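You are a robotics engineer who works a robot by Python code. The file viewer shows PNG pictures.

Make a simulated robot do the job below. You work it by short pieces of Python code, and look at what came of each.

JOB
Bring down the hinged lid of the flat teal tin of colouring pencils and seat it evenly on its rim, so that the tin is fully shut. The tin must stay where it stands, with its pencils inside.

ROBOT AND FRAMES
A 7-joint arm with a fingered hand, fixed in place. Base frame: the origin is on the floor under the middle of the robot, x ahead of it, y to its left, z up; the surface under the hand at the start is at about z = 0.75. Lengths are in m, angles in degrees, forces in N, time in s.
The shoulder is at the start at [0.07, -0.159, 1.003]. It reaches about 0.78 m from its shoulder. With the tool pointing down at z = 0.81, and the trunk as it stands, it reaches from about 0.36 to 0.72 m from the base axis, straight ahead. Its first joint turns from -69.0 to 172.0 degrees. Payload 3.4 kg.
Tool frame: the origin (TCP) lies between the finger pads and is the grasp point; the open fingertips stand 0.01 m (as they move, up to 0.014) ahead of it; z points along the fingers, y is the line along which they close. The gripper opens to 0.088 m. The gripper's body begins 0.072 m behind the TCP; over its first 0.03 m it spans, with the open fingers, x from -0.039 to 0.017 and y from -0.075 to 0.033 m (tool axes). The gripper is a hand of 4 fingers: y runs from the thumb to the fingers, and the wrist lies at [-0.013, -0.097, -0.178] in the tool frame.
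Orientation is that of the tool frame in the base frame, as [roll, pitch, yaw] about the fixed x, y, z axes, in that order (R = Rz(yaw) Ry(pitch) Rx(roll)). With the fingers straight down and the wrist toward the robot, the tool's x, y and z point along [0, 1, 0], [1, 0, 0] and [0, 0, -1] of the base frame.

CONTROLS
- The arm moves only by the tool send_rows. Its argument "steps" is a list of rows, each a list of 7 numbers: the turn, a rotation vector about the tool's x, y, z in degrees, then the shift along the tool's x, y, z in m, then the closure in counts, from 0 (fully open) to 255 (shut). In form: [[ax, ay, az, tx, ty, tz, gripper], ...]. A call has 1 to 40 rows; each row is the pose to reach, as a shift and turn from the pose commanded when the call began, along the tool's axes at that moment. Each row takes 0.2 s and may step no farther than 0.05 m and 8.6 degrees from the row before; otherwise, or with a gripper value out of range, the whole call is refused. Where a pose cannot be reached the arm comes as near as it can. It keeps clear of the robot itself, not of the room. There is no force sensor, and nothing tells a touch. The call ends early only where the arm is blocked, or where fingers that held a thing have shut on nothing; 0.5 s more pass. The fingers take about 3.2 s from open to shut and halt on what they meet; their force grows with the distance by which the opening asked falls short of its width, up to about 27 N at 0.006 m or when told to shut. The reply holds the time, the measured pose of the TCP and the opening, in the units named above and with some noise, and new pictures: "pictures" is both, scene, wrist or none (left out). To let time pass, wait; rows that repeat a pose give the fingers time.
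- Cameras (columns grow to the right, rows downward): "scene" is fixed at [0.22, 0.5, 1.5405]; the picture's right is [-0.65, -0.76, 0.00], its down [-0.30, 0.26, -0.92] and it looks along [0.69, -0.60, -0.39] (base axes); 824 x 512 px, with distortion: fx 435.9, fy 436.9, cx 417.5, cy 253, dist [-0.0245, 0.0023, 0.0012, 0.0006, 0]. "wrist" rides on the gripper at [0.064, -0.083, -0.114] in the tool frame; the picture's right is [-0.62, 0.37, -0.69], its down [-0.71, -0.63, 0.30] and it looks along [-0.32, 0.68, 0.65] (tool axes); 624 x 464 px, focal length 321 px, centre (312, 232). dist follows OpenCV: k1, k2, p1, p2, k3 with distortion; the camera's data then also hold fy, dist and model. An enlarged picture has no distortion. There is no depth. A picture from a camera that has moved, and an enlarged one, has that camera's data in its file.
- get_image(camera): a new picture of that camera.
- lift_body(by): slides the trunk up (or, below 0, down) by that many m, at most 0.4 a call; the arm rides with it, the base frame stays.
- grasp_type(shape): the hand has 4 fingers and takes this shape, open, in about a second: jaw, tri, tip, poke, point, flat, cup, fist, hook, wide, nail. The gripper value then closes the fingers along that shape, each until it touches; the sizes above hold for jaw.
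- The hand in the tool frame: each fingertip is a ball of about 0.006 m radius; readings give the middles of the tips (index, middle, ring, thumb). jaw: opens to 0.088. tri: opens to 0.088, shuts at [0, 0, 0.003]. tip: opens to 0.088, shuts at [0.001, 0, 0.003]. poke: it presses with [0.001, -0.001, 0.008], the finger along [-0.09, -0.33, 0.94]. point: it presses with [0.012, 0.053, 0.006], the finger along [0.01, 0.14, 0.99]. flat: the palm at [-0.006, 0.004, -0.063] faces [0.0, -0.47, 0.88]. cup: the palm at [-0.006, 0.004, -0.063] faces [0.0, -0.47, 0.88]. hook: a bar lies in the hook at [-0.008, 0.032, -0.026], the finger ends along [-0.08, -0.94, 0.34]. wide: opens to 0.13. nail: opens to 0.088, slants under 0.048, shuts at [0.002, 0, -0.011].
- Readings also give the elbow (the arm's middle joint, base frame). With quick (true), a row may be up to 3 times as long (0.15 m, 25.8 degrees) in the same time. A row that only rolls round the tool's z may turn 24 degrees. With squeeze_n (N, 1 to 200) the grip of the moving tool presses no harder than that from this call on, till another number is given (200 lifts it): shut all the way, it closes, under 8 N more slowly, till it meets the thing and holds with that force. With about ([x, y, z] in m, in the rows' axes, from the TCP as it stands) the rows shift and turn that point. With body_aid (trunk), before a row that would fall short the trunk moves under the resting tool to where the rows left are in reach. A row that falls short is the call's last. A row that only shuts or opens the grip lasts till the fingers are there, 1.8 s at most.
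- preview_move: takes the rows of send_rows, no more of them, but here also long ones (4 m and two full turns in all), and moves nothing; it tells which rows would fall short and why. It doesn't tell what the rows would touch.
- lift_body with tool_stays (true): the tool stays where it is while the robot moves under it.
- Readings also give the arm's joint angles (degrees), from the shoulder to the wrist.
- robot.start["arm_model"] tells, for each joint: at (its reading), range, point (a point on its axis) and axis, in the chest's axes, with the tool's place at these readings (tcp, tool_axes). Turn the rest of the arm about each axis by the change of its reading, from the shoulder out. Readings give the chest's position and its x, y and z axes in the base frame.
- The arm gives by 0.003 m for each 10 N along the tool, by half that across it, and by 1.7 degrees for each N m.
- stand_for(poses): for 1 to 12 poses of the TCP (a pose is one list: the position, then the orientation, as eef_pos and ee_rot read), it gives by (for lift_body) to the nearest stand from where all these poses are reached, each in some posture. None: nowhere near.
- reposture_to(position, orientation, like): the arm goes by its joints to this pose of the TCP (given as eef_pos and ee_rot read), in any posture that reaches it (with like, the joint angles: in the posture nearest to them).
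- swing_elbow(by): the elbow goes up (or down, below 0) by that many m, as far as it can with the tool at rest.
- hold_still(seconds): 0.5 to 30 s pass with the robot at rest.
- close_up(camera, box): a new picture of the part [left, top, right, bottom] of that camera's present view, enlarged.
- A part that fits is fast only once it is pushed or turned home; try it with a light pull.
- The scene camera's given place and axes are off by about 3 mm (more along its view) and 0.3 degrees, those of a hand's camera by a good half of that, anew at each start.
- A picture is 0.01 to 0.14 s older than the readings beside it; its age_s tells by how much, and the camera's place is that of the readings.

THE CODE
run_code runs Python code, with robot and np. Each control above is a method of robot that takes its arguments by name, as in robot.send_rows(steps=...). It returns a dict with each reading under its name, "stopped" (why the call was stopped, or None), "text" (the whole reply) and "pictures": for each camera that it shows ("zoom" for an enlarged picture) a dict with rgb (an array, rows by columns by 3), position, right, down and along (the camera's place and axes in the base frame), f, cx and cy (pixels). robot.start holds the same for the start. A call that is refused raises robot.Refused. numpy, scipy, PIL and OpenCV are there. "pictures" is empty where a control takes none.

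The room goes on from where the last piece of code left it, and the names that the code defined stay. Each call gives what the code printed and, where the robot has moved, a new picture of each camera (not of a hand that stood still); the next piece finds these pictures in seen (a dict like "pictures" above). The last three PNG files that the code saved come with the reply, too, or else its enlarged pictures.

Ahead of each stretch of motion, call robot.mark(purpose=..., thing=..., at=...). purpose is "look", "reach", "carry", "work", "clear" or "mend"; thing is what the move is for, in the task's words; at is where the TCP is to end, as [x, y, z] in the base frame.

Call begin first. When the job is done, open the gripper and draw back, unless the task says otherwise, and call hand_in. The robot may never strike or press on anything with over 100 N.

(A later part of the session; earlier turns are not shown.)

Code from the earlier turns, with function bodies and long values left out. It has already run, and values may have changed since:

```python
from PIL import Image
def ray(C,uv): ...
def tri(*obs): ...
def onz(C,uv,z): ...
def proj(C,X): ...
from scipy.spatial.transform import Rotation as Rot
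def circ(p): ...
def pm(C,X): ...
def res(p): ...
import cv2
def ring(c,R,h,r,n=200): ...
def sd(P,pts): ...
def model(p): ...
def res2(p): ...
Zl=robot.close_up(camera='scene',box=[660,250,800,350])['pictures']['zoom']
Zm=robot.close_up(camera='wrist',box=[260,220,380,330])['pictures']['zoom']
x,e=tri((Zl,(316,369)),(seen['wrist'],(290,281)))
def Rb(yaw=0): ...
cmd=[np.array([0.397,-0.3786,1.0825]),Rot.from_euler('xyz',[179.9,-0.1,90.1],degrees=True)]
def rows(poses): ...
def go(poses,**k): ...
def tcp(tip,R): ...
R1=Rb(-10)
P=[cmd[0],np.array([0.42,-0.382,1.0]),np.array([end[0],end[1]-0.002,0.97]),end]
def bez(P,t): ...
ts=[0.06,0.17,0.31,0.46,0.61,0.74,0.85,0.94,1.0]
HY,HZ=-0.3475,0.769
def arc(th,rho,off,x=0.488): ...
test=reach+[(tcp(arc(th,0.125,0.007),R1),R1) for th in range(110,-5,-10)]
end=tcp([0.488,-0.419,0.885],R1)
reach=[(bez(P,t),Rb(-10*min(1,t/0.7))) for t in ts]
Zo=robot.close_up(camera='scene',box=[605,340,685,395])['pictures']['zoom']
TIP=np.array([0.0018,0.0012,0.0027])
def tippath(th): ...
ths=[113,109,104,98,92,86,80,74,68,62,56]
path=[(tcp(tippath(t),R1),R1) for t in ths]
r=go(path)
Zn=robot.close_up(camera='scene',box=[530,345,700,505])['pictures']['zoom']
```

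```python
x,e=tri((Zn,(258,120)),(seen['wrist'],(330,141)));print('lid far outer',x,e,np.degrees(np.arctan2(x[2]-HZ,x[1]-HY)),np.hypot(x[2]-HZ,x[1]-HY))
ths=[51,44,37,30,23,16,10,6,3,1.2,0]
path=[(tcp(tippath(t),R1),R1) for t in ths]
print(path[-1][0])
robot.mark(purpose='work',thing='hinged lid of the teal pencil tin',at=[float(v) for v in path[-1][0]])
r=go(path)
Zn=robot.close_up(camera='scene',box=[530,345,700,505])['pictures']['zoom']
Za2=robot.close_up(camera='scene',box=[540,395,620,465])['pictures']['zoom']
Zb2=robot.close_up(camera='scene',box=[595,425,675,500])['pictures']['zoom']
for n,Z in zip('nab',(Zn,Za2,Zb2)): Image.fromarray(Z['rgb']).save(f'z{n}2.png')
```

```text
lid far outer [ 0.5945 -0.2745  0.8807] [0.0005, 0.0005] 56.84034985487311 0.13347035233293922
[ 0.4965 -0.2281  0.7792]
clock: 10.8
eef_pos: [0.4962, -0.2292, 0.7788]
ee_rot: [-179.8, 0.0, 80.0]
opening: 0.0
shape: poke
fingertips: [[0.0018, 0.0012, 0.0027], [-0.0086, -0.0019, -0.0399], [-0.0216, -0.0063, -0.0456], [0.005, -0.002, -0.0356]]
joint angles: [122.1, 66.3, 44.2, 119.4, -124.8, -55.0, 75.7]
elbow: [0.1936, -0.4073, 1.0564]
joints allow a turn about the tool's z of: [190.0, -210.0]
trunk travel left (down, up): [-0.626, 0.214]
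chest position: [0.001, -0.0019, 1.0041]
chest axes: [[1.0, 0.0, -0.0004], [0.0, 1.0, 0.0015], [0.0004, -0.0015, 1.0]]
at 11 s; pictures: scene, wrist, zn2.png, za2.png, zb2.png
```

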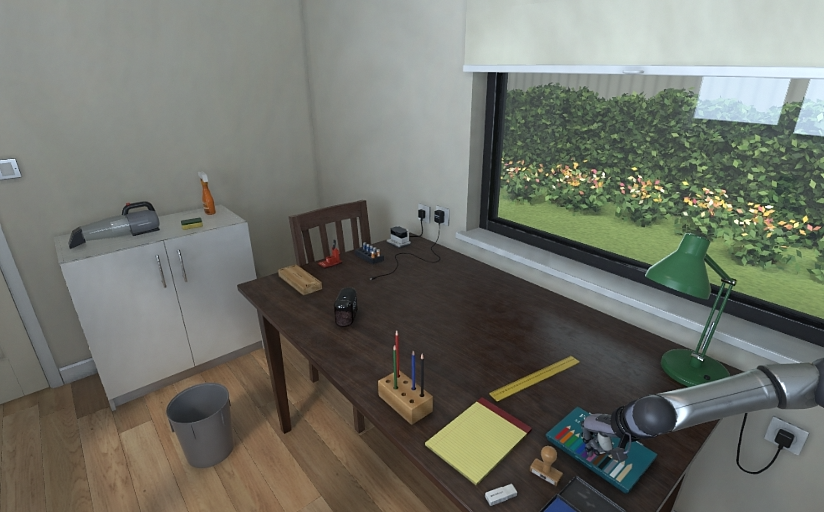

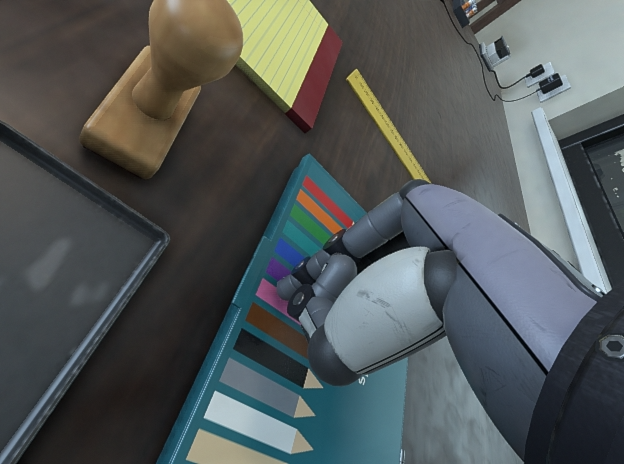

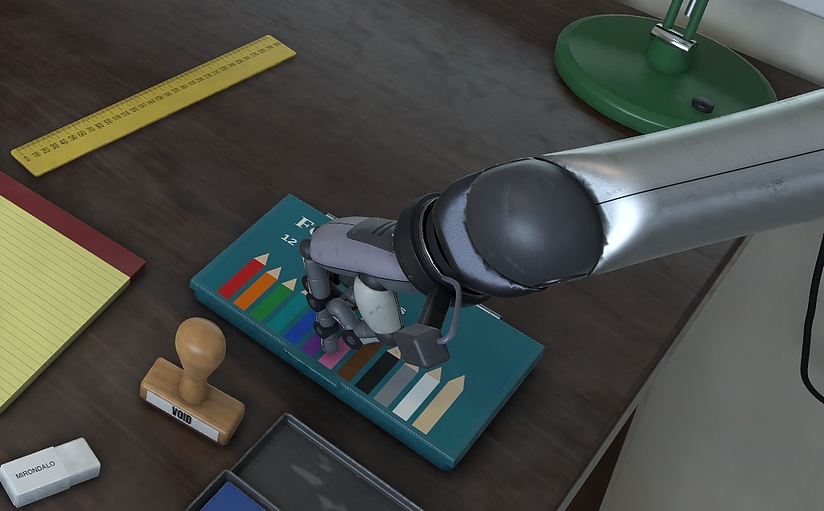

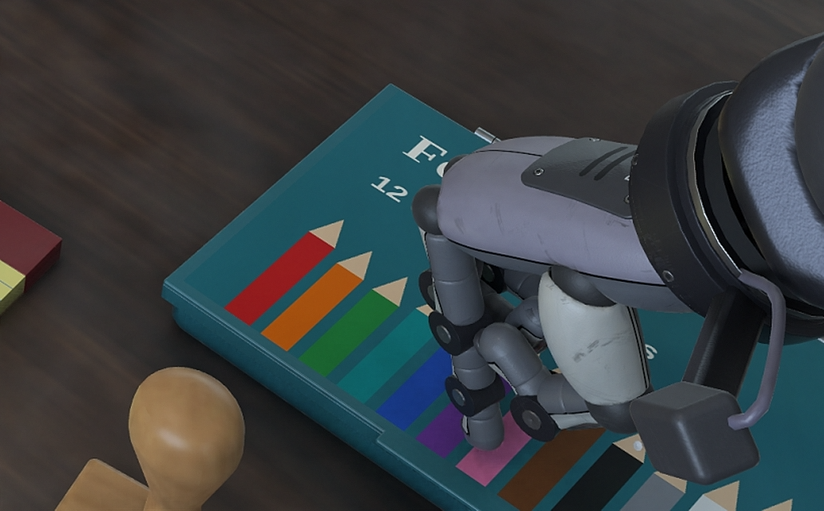

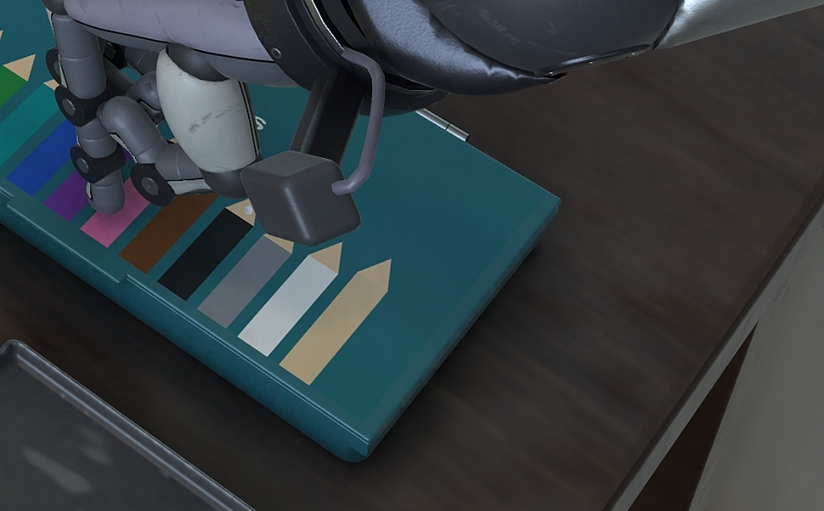

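```python
print('front far',tri((Za2,(164,280)),(seen['wrist'],(309,154))))
for z in (0.768,0.769,0.77): print(z,onz(Za2,(164,280),z),onz(Za2,(391,84),z),onz(Zb2,(368,444),z),onz(Zb2,(560,200),z))
Wb=robot.close_up(camera='wrist',box=[190,140,350,330])['pictures']['zoom']
p=cmd[0].copy()
path=[(p-[0,0,d],R1) for d in (0.0015,0.003,0.004)]
robot.mark(purpose='work',thing='hinged lid of the teal pencil tin',at=[float(v) for v in path[-1][0]])
r=go(path)
Wc=robot.close_up(camera='wrist',box=[190,140,350,330])['pictures']['zoom']
Za3=robot.close_up(camera='scene',box=[540,395,620,465])['pictures']['zoom']
Zb3=robot.close_up(camera='scene',box=[595,425,675,500])['pictures']['zoom']
Image.fromarray(np.hstack([Wb['rgb'],Wc['rgb']])).save('w3.png')
for n,Z in zip('ab',(Za3,Zb3)): Image.fromarray(Z['rgb']).save(f'z{n}3.png')
```

```text
front far (array([ 0.5958, -0.215 ,  0.7671]), [0.0008, 0.0008])
0.768 [ 0.5959 -0.2152  0.768 ] [ 0.595  -0.3487  0.768 ] [ 0.4017 -0.2129  0.768 ] [ 0.4017 -0.3478  0.768 ]
0.769 [ 0.5954 -0.2143  0.769 ] [ 0.5945 -0.3476  0.769 ] [ 0.4015 -0.212   0.769 ] [ 0.4014 -0.3467  0.769 ]
0.77 [ 0.5949 -0.2133  0.77  ] [ 0.594  -0.3465  0.77  ] [ 0.4013 -0.211   0.77  ] [ 0.4012 -0.3456  0.77  ]
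clock: 11.6
eef_pos: [0.4962, -0.2282, 0.7759]
ee_rot: [-179.8, 0.0, 80.1]
opening: 0.0
shape: poke
fingertips: [[0.0016, -0.0002, 0.0032], [-0.0086, -0.0019, -0.0399], [-0.0216, -0.0063, -0.0456], [0.005, -0.002, -0.0356]]
joint angles: [121.7, 66.1, 44.0, 119.3, -125.4, -54.6, 76.2]
elbow: [0.1926, -0.4079, 1.0549]
joints allow a turn about the tool's z of: [190.0, -210.0]
trunk travel left (down, up): [-0.626, 0.214]
chest position: [0.0008, -0.0019, 1.0041]
chest axes: [[1.0, 0.0, -0.0002], [0.0, 1.0, 0.0014], [0.0002, -0.0014, 1.0]]
at 12 s; pictures: scene, wrist, w3.png, za3.png, zb3.png
```

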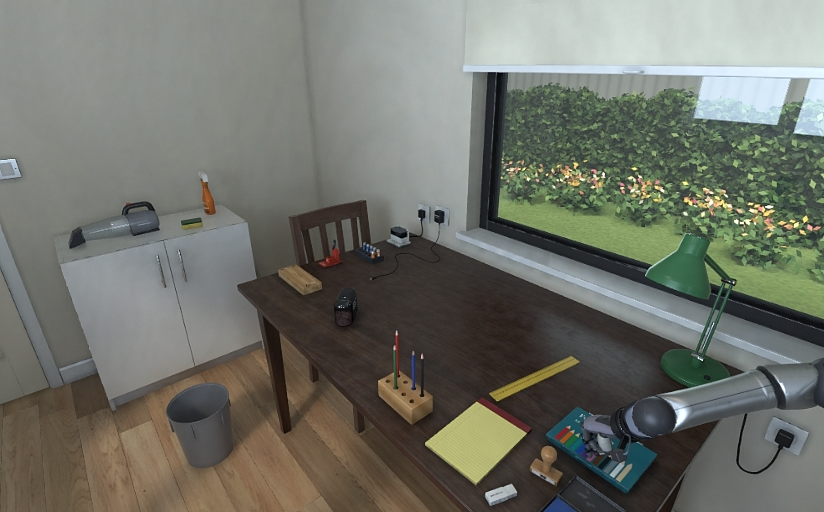

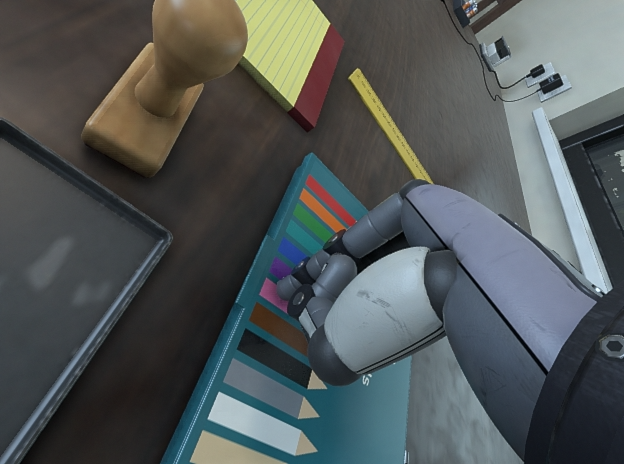

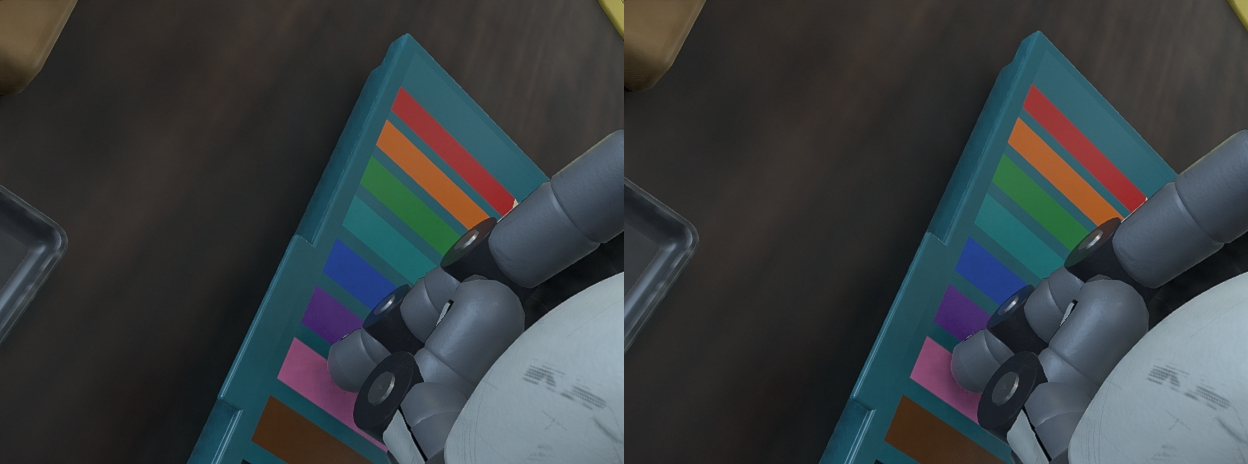

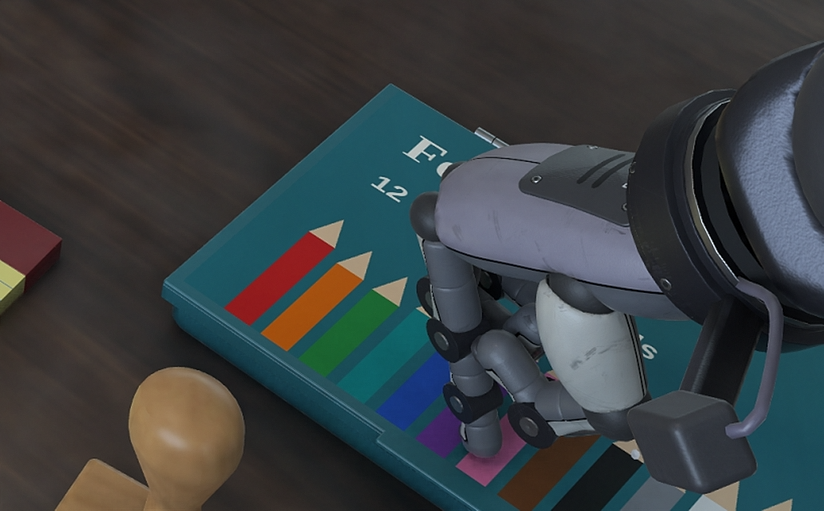

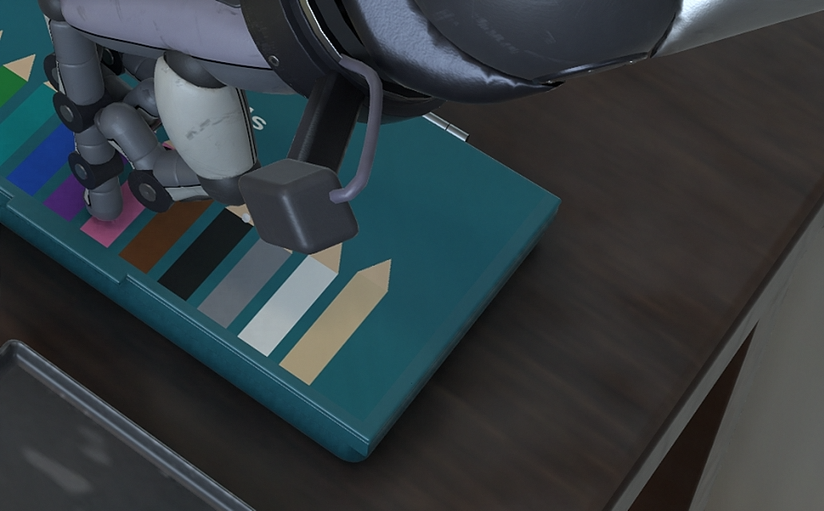

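```python
p=cmd[0].copy()
path=[(p-[0,0,d],R1) for d in (0.0015,0.003)]
robot.mark(purpose='work',thing='hinged lid of the teal pencil tin',at=[float(v) for v in path[-1][0]])
r=go(path);print(cmd[0])
Wd=robot.close_up(camera='wrist',box=[190,140,350,330])['pictures']['zoom']
Za4=robot.close_up(camera='scene',box=[540,395,620,465])['pictures']['zoom']
Zb4=robot.close_up(camera='scene',box=[595,425,675,500])['pictures']['zoom']
Image.fromarray(np.hstack([Wc['rgb'],Wd['rgb']])).save('w4.png')
for n,Z in zip('ab',(Za4,Zb4)): Image.fromarray(Z['rgb']).save(f'z{n}4.png')
def sh(A,B,b):
    g=lambda Z:cv2.cvtColor(Z['rgb'][b[1]:b[3],b[0]:b[2]],cv2.COLOR_RGB2GRAY).astype(np.float32)
    return cv2.findTransformECC(g(A),g(B),np.eye(2,3,dtype=np.float32),cv2.MOTION_TRANSLATION)[1][:,2]
print(sh(Za2,Za4,[215,210,380,350]),sh(Zb2,Zb4,[230,290,380,390]))
```

```text
clock: 12.6
eef_pos: [0.4977, -0.2276, 0.7762]
ee_rot: [179.9, -0.2, 80.1]
opening: 0.0
shape: poke
fingertips: [[0.0021, 0.0001, 0.0018], [-0.0086, -0.0019, -0.0399], [-0.0216, -0.0063, -0.0456], [0.005, -0.002, -0.0356]]
joint angles: [121.5, 66.1, 44.0, 119.2, -125.9, -54.3, 76.4]
elbow: [0.1926, -0.4079, 1.0549]
joints allow a turn about the tool's z of: [190.0, -210.0]
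trunk travel left (down, up): [-0.626, 0.214]
chest position: [-0.0005, -0.0008, 1.0035]
chest axes: [[1.0, 0.0, 0.0002], [0.0, 1.0, 0.0011], [-0.0002, -0.0011, 1.0]]
[ 0.4965 -0.2281  0.7722]
[0.1104 0.1621] [0.1344 0.1874]
at 13 s; pictures: scene, wrist, w4.png, za4.png, zb4.png
```

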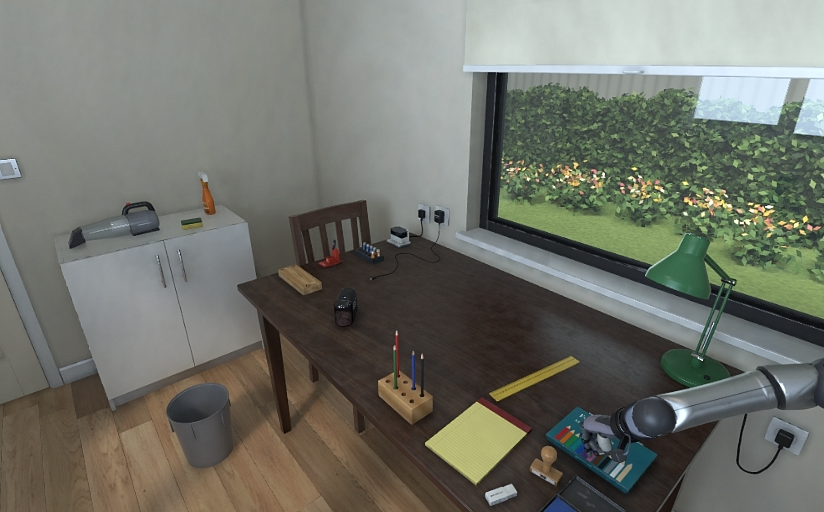

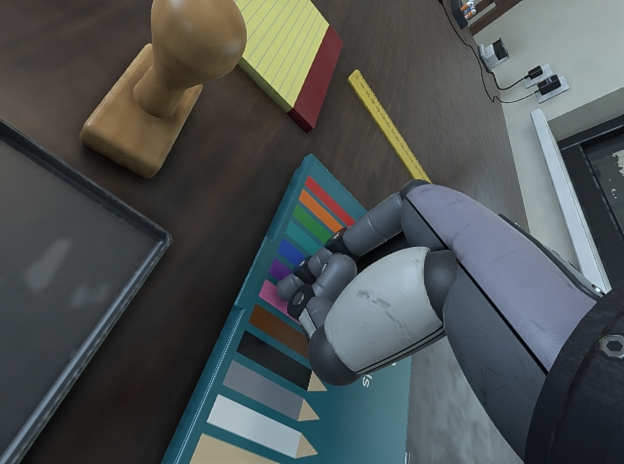

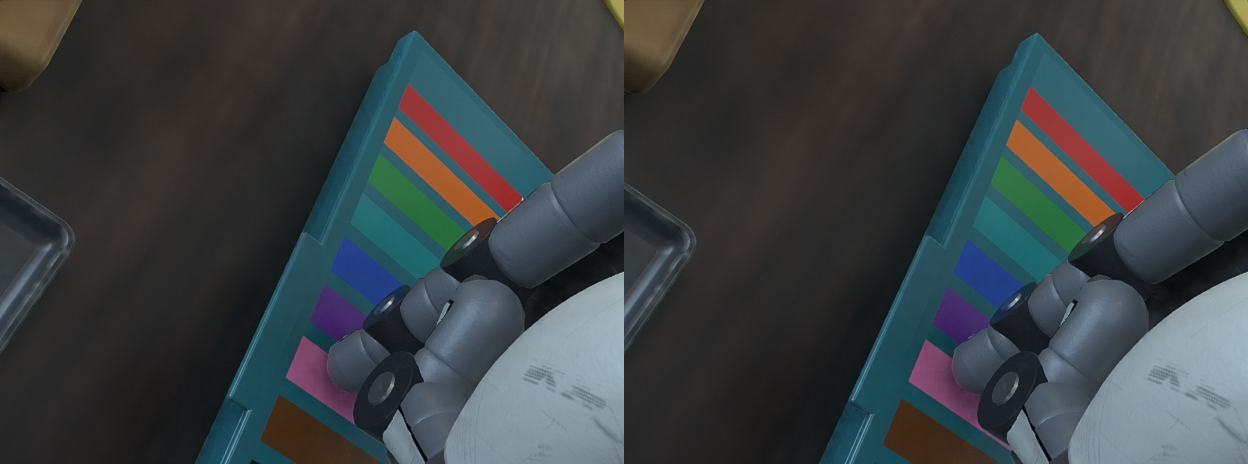

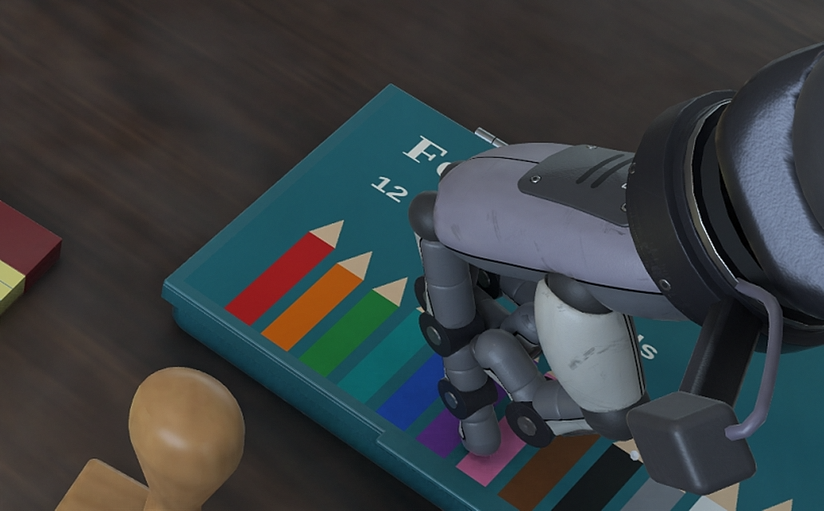

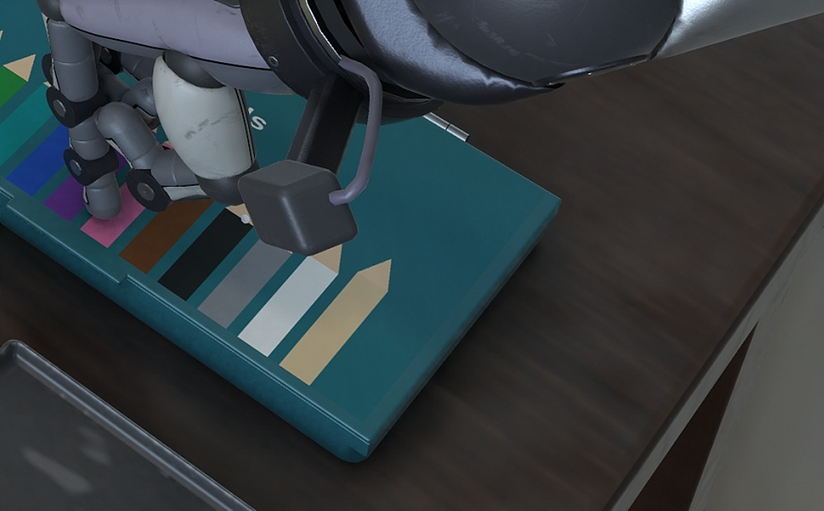

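```python
p=cmd[0].copy()
P=[p,p+[0,0,0.07],np.array([0.46,-0.27,0.91]),np.array([0.41,-0.33,0.96])]
path=[(bez(P,t),Rb(-10+10*max(0,(t-0.15)/0.85))) for t in (0.05,0.15,0.3,0.47,0.64,0.8,0.93,1.0)]
robot.mark(purpose='clear',thing='teal pencil tin',at=[float(v) for v in path[-1][0]])
r=go(path)
r=robot.grasp_type(shape='jaw');print(r['text'])
Za5=robot.close_up(camera='scene',box=[540,395,620,465])['pictures']['zoom']
Zb5=robot.close_up(camera='scene',box=[595,425,675,500])['pictures']['zoom']
print('lid shift since press, px',sh(Za4,Za5,[215,210,380,350]),sh(Zb4,Zb5,[230,290,380,390]))
Zn5=robot.close_up(camera='scene',box=[530,345,700,505])['pictures']['zoom']
W5=robot.get_image(camera='wrist')['pictures']['wrist']
c=np.array([proj(W5,[x,y,0.768]) for x in(0.402,0.595) for y in(-0.214,-0.348)]);print(c)
box=[int(max(0,c[:,0].min()-20)),int(max(0,c[:,1].min()-20)),int(min(624,c[:,0].max()+20)),int(min(464,c[:,1].max()+20))]
W6=robot.close_up(camera='wrist',box=box)['pictures']['zoom']
Image.fromarray(Zn5['rgb']).save('zn5.png');Image.fromarray(W6['rgb']).save('w6.png')
```

```text
clock: 14.8
eef_pos: [0.41, -0.3301, 0.9582]
ee_rot: [179.9, -0.1, 89.7]
opening: 0.0
shape: poke
fingertips: [[0.0016, 0.0005, 0.0033], [-0.0086, -0.0019, -0.0399], [-0.0216, -0.0063, -0.0456], [0.005, -0.002, -0.0356]]
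joint angles: [151.1, 96.6, 59.9, 121.0, -95.7, -86.1, 25.5]
elbow: [0.0797, -0.4395, 0.9901]
joints allow a turn about the tool's z of: [220.0, -170.0]
trunk travel left (down, up): [-0.626, 0.214]
chest position: [0.0001, -0.0024, 1.0028]
chest axes: [[1.0, 0.0, 0.0], [0.0, 1.0, 0.0018], [0.0, -0.0018, 1.0]]
clock: 15.7
eef_pos: [0.4101, -0.3302, 0.9582]
ee_rot: [180.0, -0.1, 89.7]
opening: 0.0777
shape: jaw
fingertips: [[0.005, 0.0487, 0.0024], [-0.0091, 0.0432, 0.004], [-0.0229, 0.0433, 0.0006], [0.0016, -0.0479, 0.002]]
joint angles: [151.1, 96.6, 59.9, 121.0, -95.7, -86.1, 25.6]
elbow: [0.0797, -0.4395, 0.9901]
trunk travel left (down, up): [-0.626, 0.214]
chest position: [0.0001, -0.0024, 1.0028]
chest axes: [[1.0, 0.0, 0.0], [0.0, 1.0, 0.0018], [0.0, -0.0018, 1.0]]
lid shift since press, px [ 0.0883 -0.1081] [ 0.1507 -0.223 ]
[[ 16.9291 243.9067]
 [159.1921 351.5289]
 [184.1175 132.7317]
 [262.9015 217.7301]]
at 16 s; pictures: scene, wrist, zn5.png, w6.png
```

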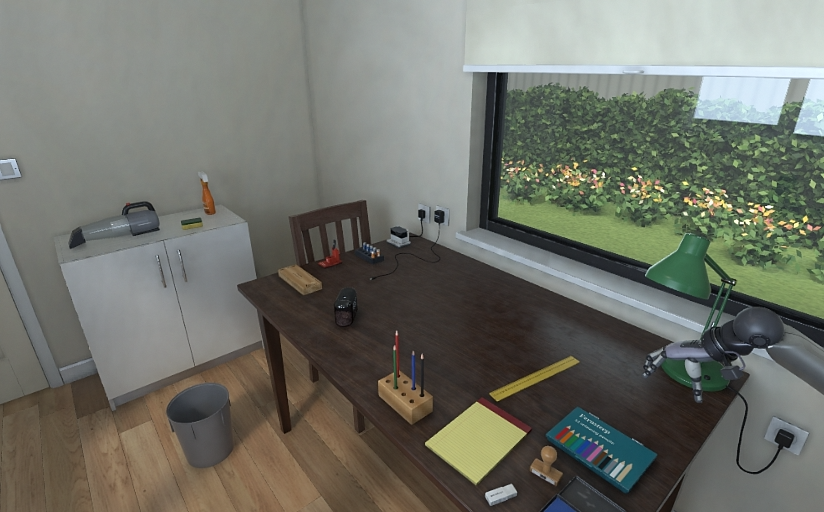

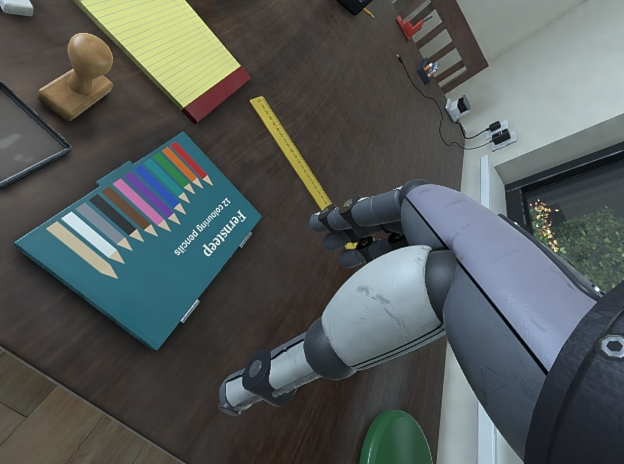

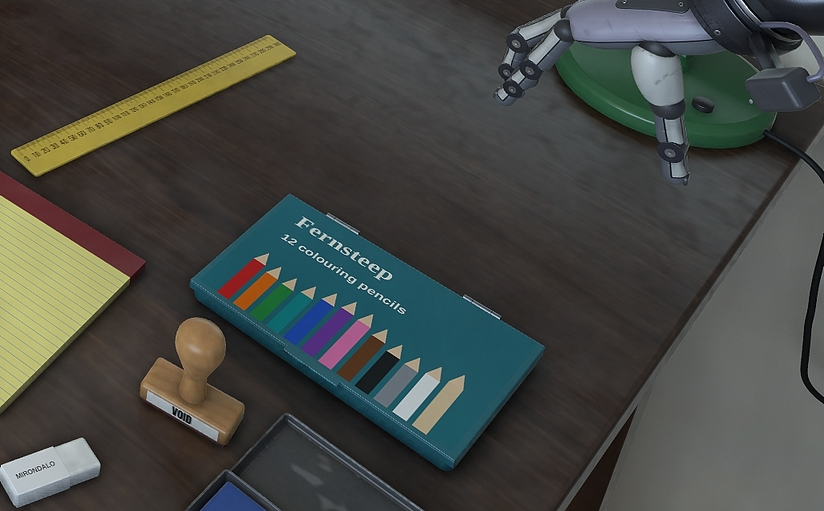

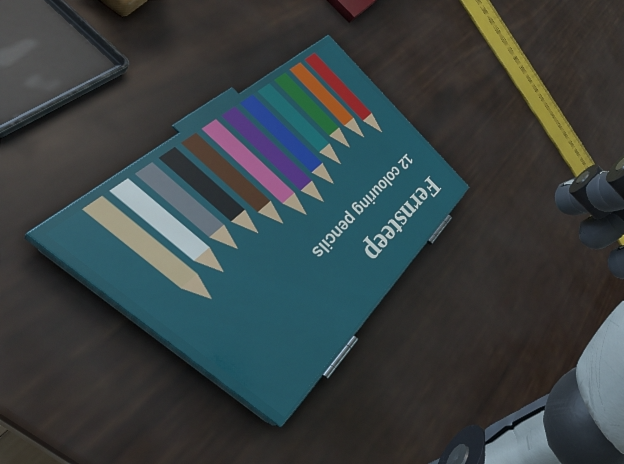

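```python
for n,a,b in [('front far',(Za5,(164,280)),(329,35)),('rear far',(Za5,(391,84)),(469,187)),('front near',(Zb5,(368,444)),(25,234)),('rear near',(Zb5,(560,200)),(282,425))]:
    print(n,*tri(a,(W6,b)))
```

```text
front far [ 0.5945 -0.2131  0.7699] [0.0004, 0.0004]
rear far [ 0.5933 -0.3452  0.7708] [0.0004, 0.0004]
front near [ 0.4015 -0.2123  0.7686] [0.0001, 0.0001]
rear near [ 0.4014 -0.3447  0.771 ] [0.0004, 0.0004]
at 16 s; pictures: none, as the robot has not moved
```

Request:
hand_in()

```text
Handed in.
```

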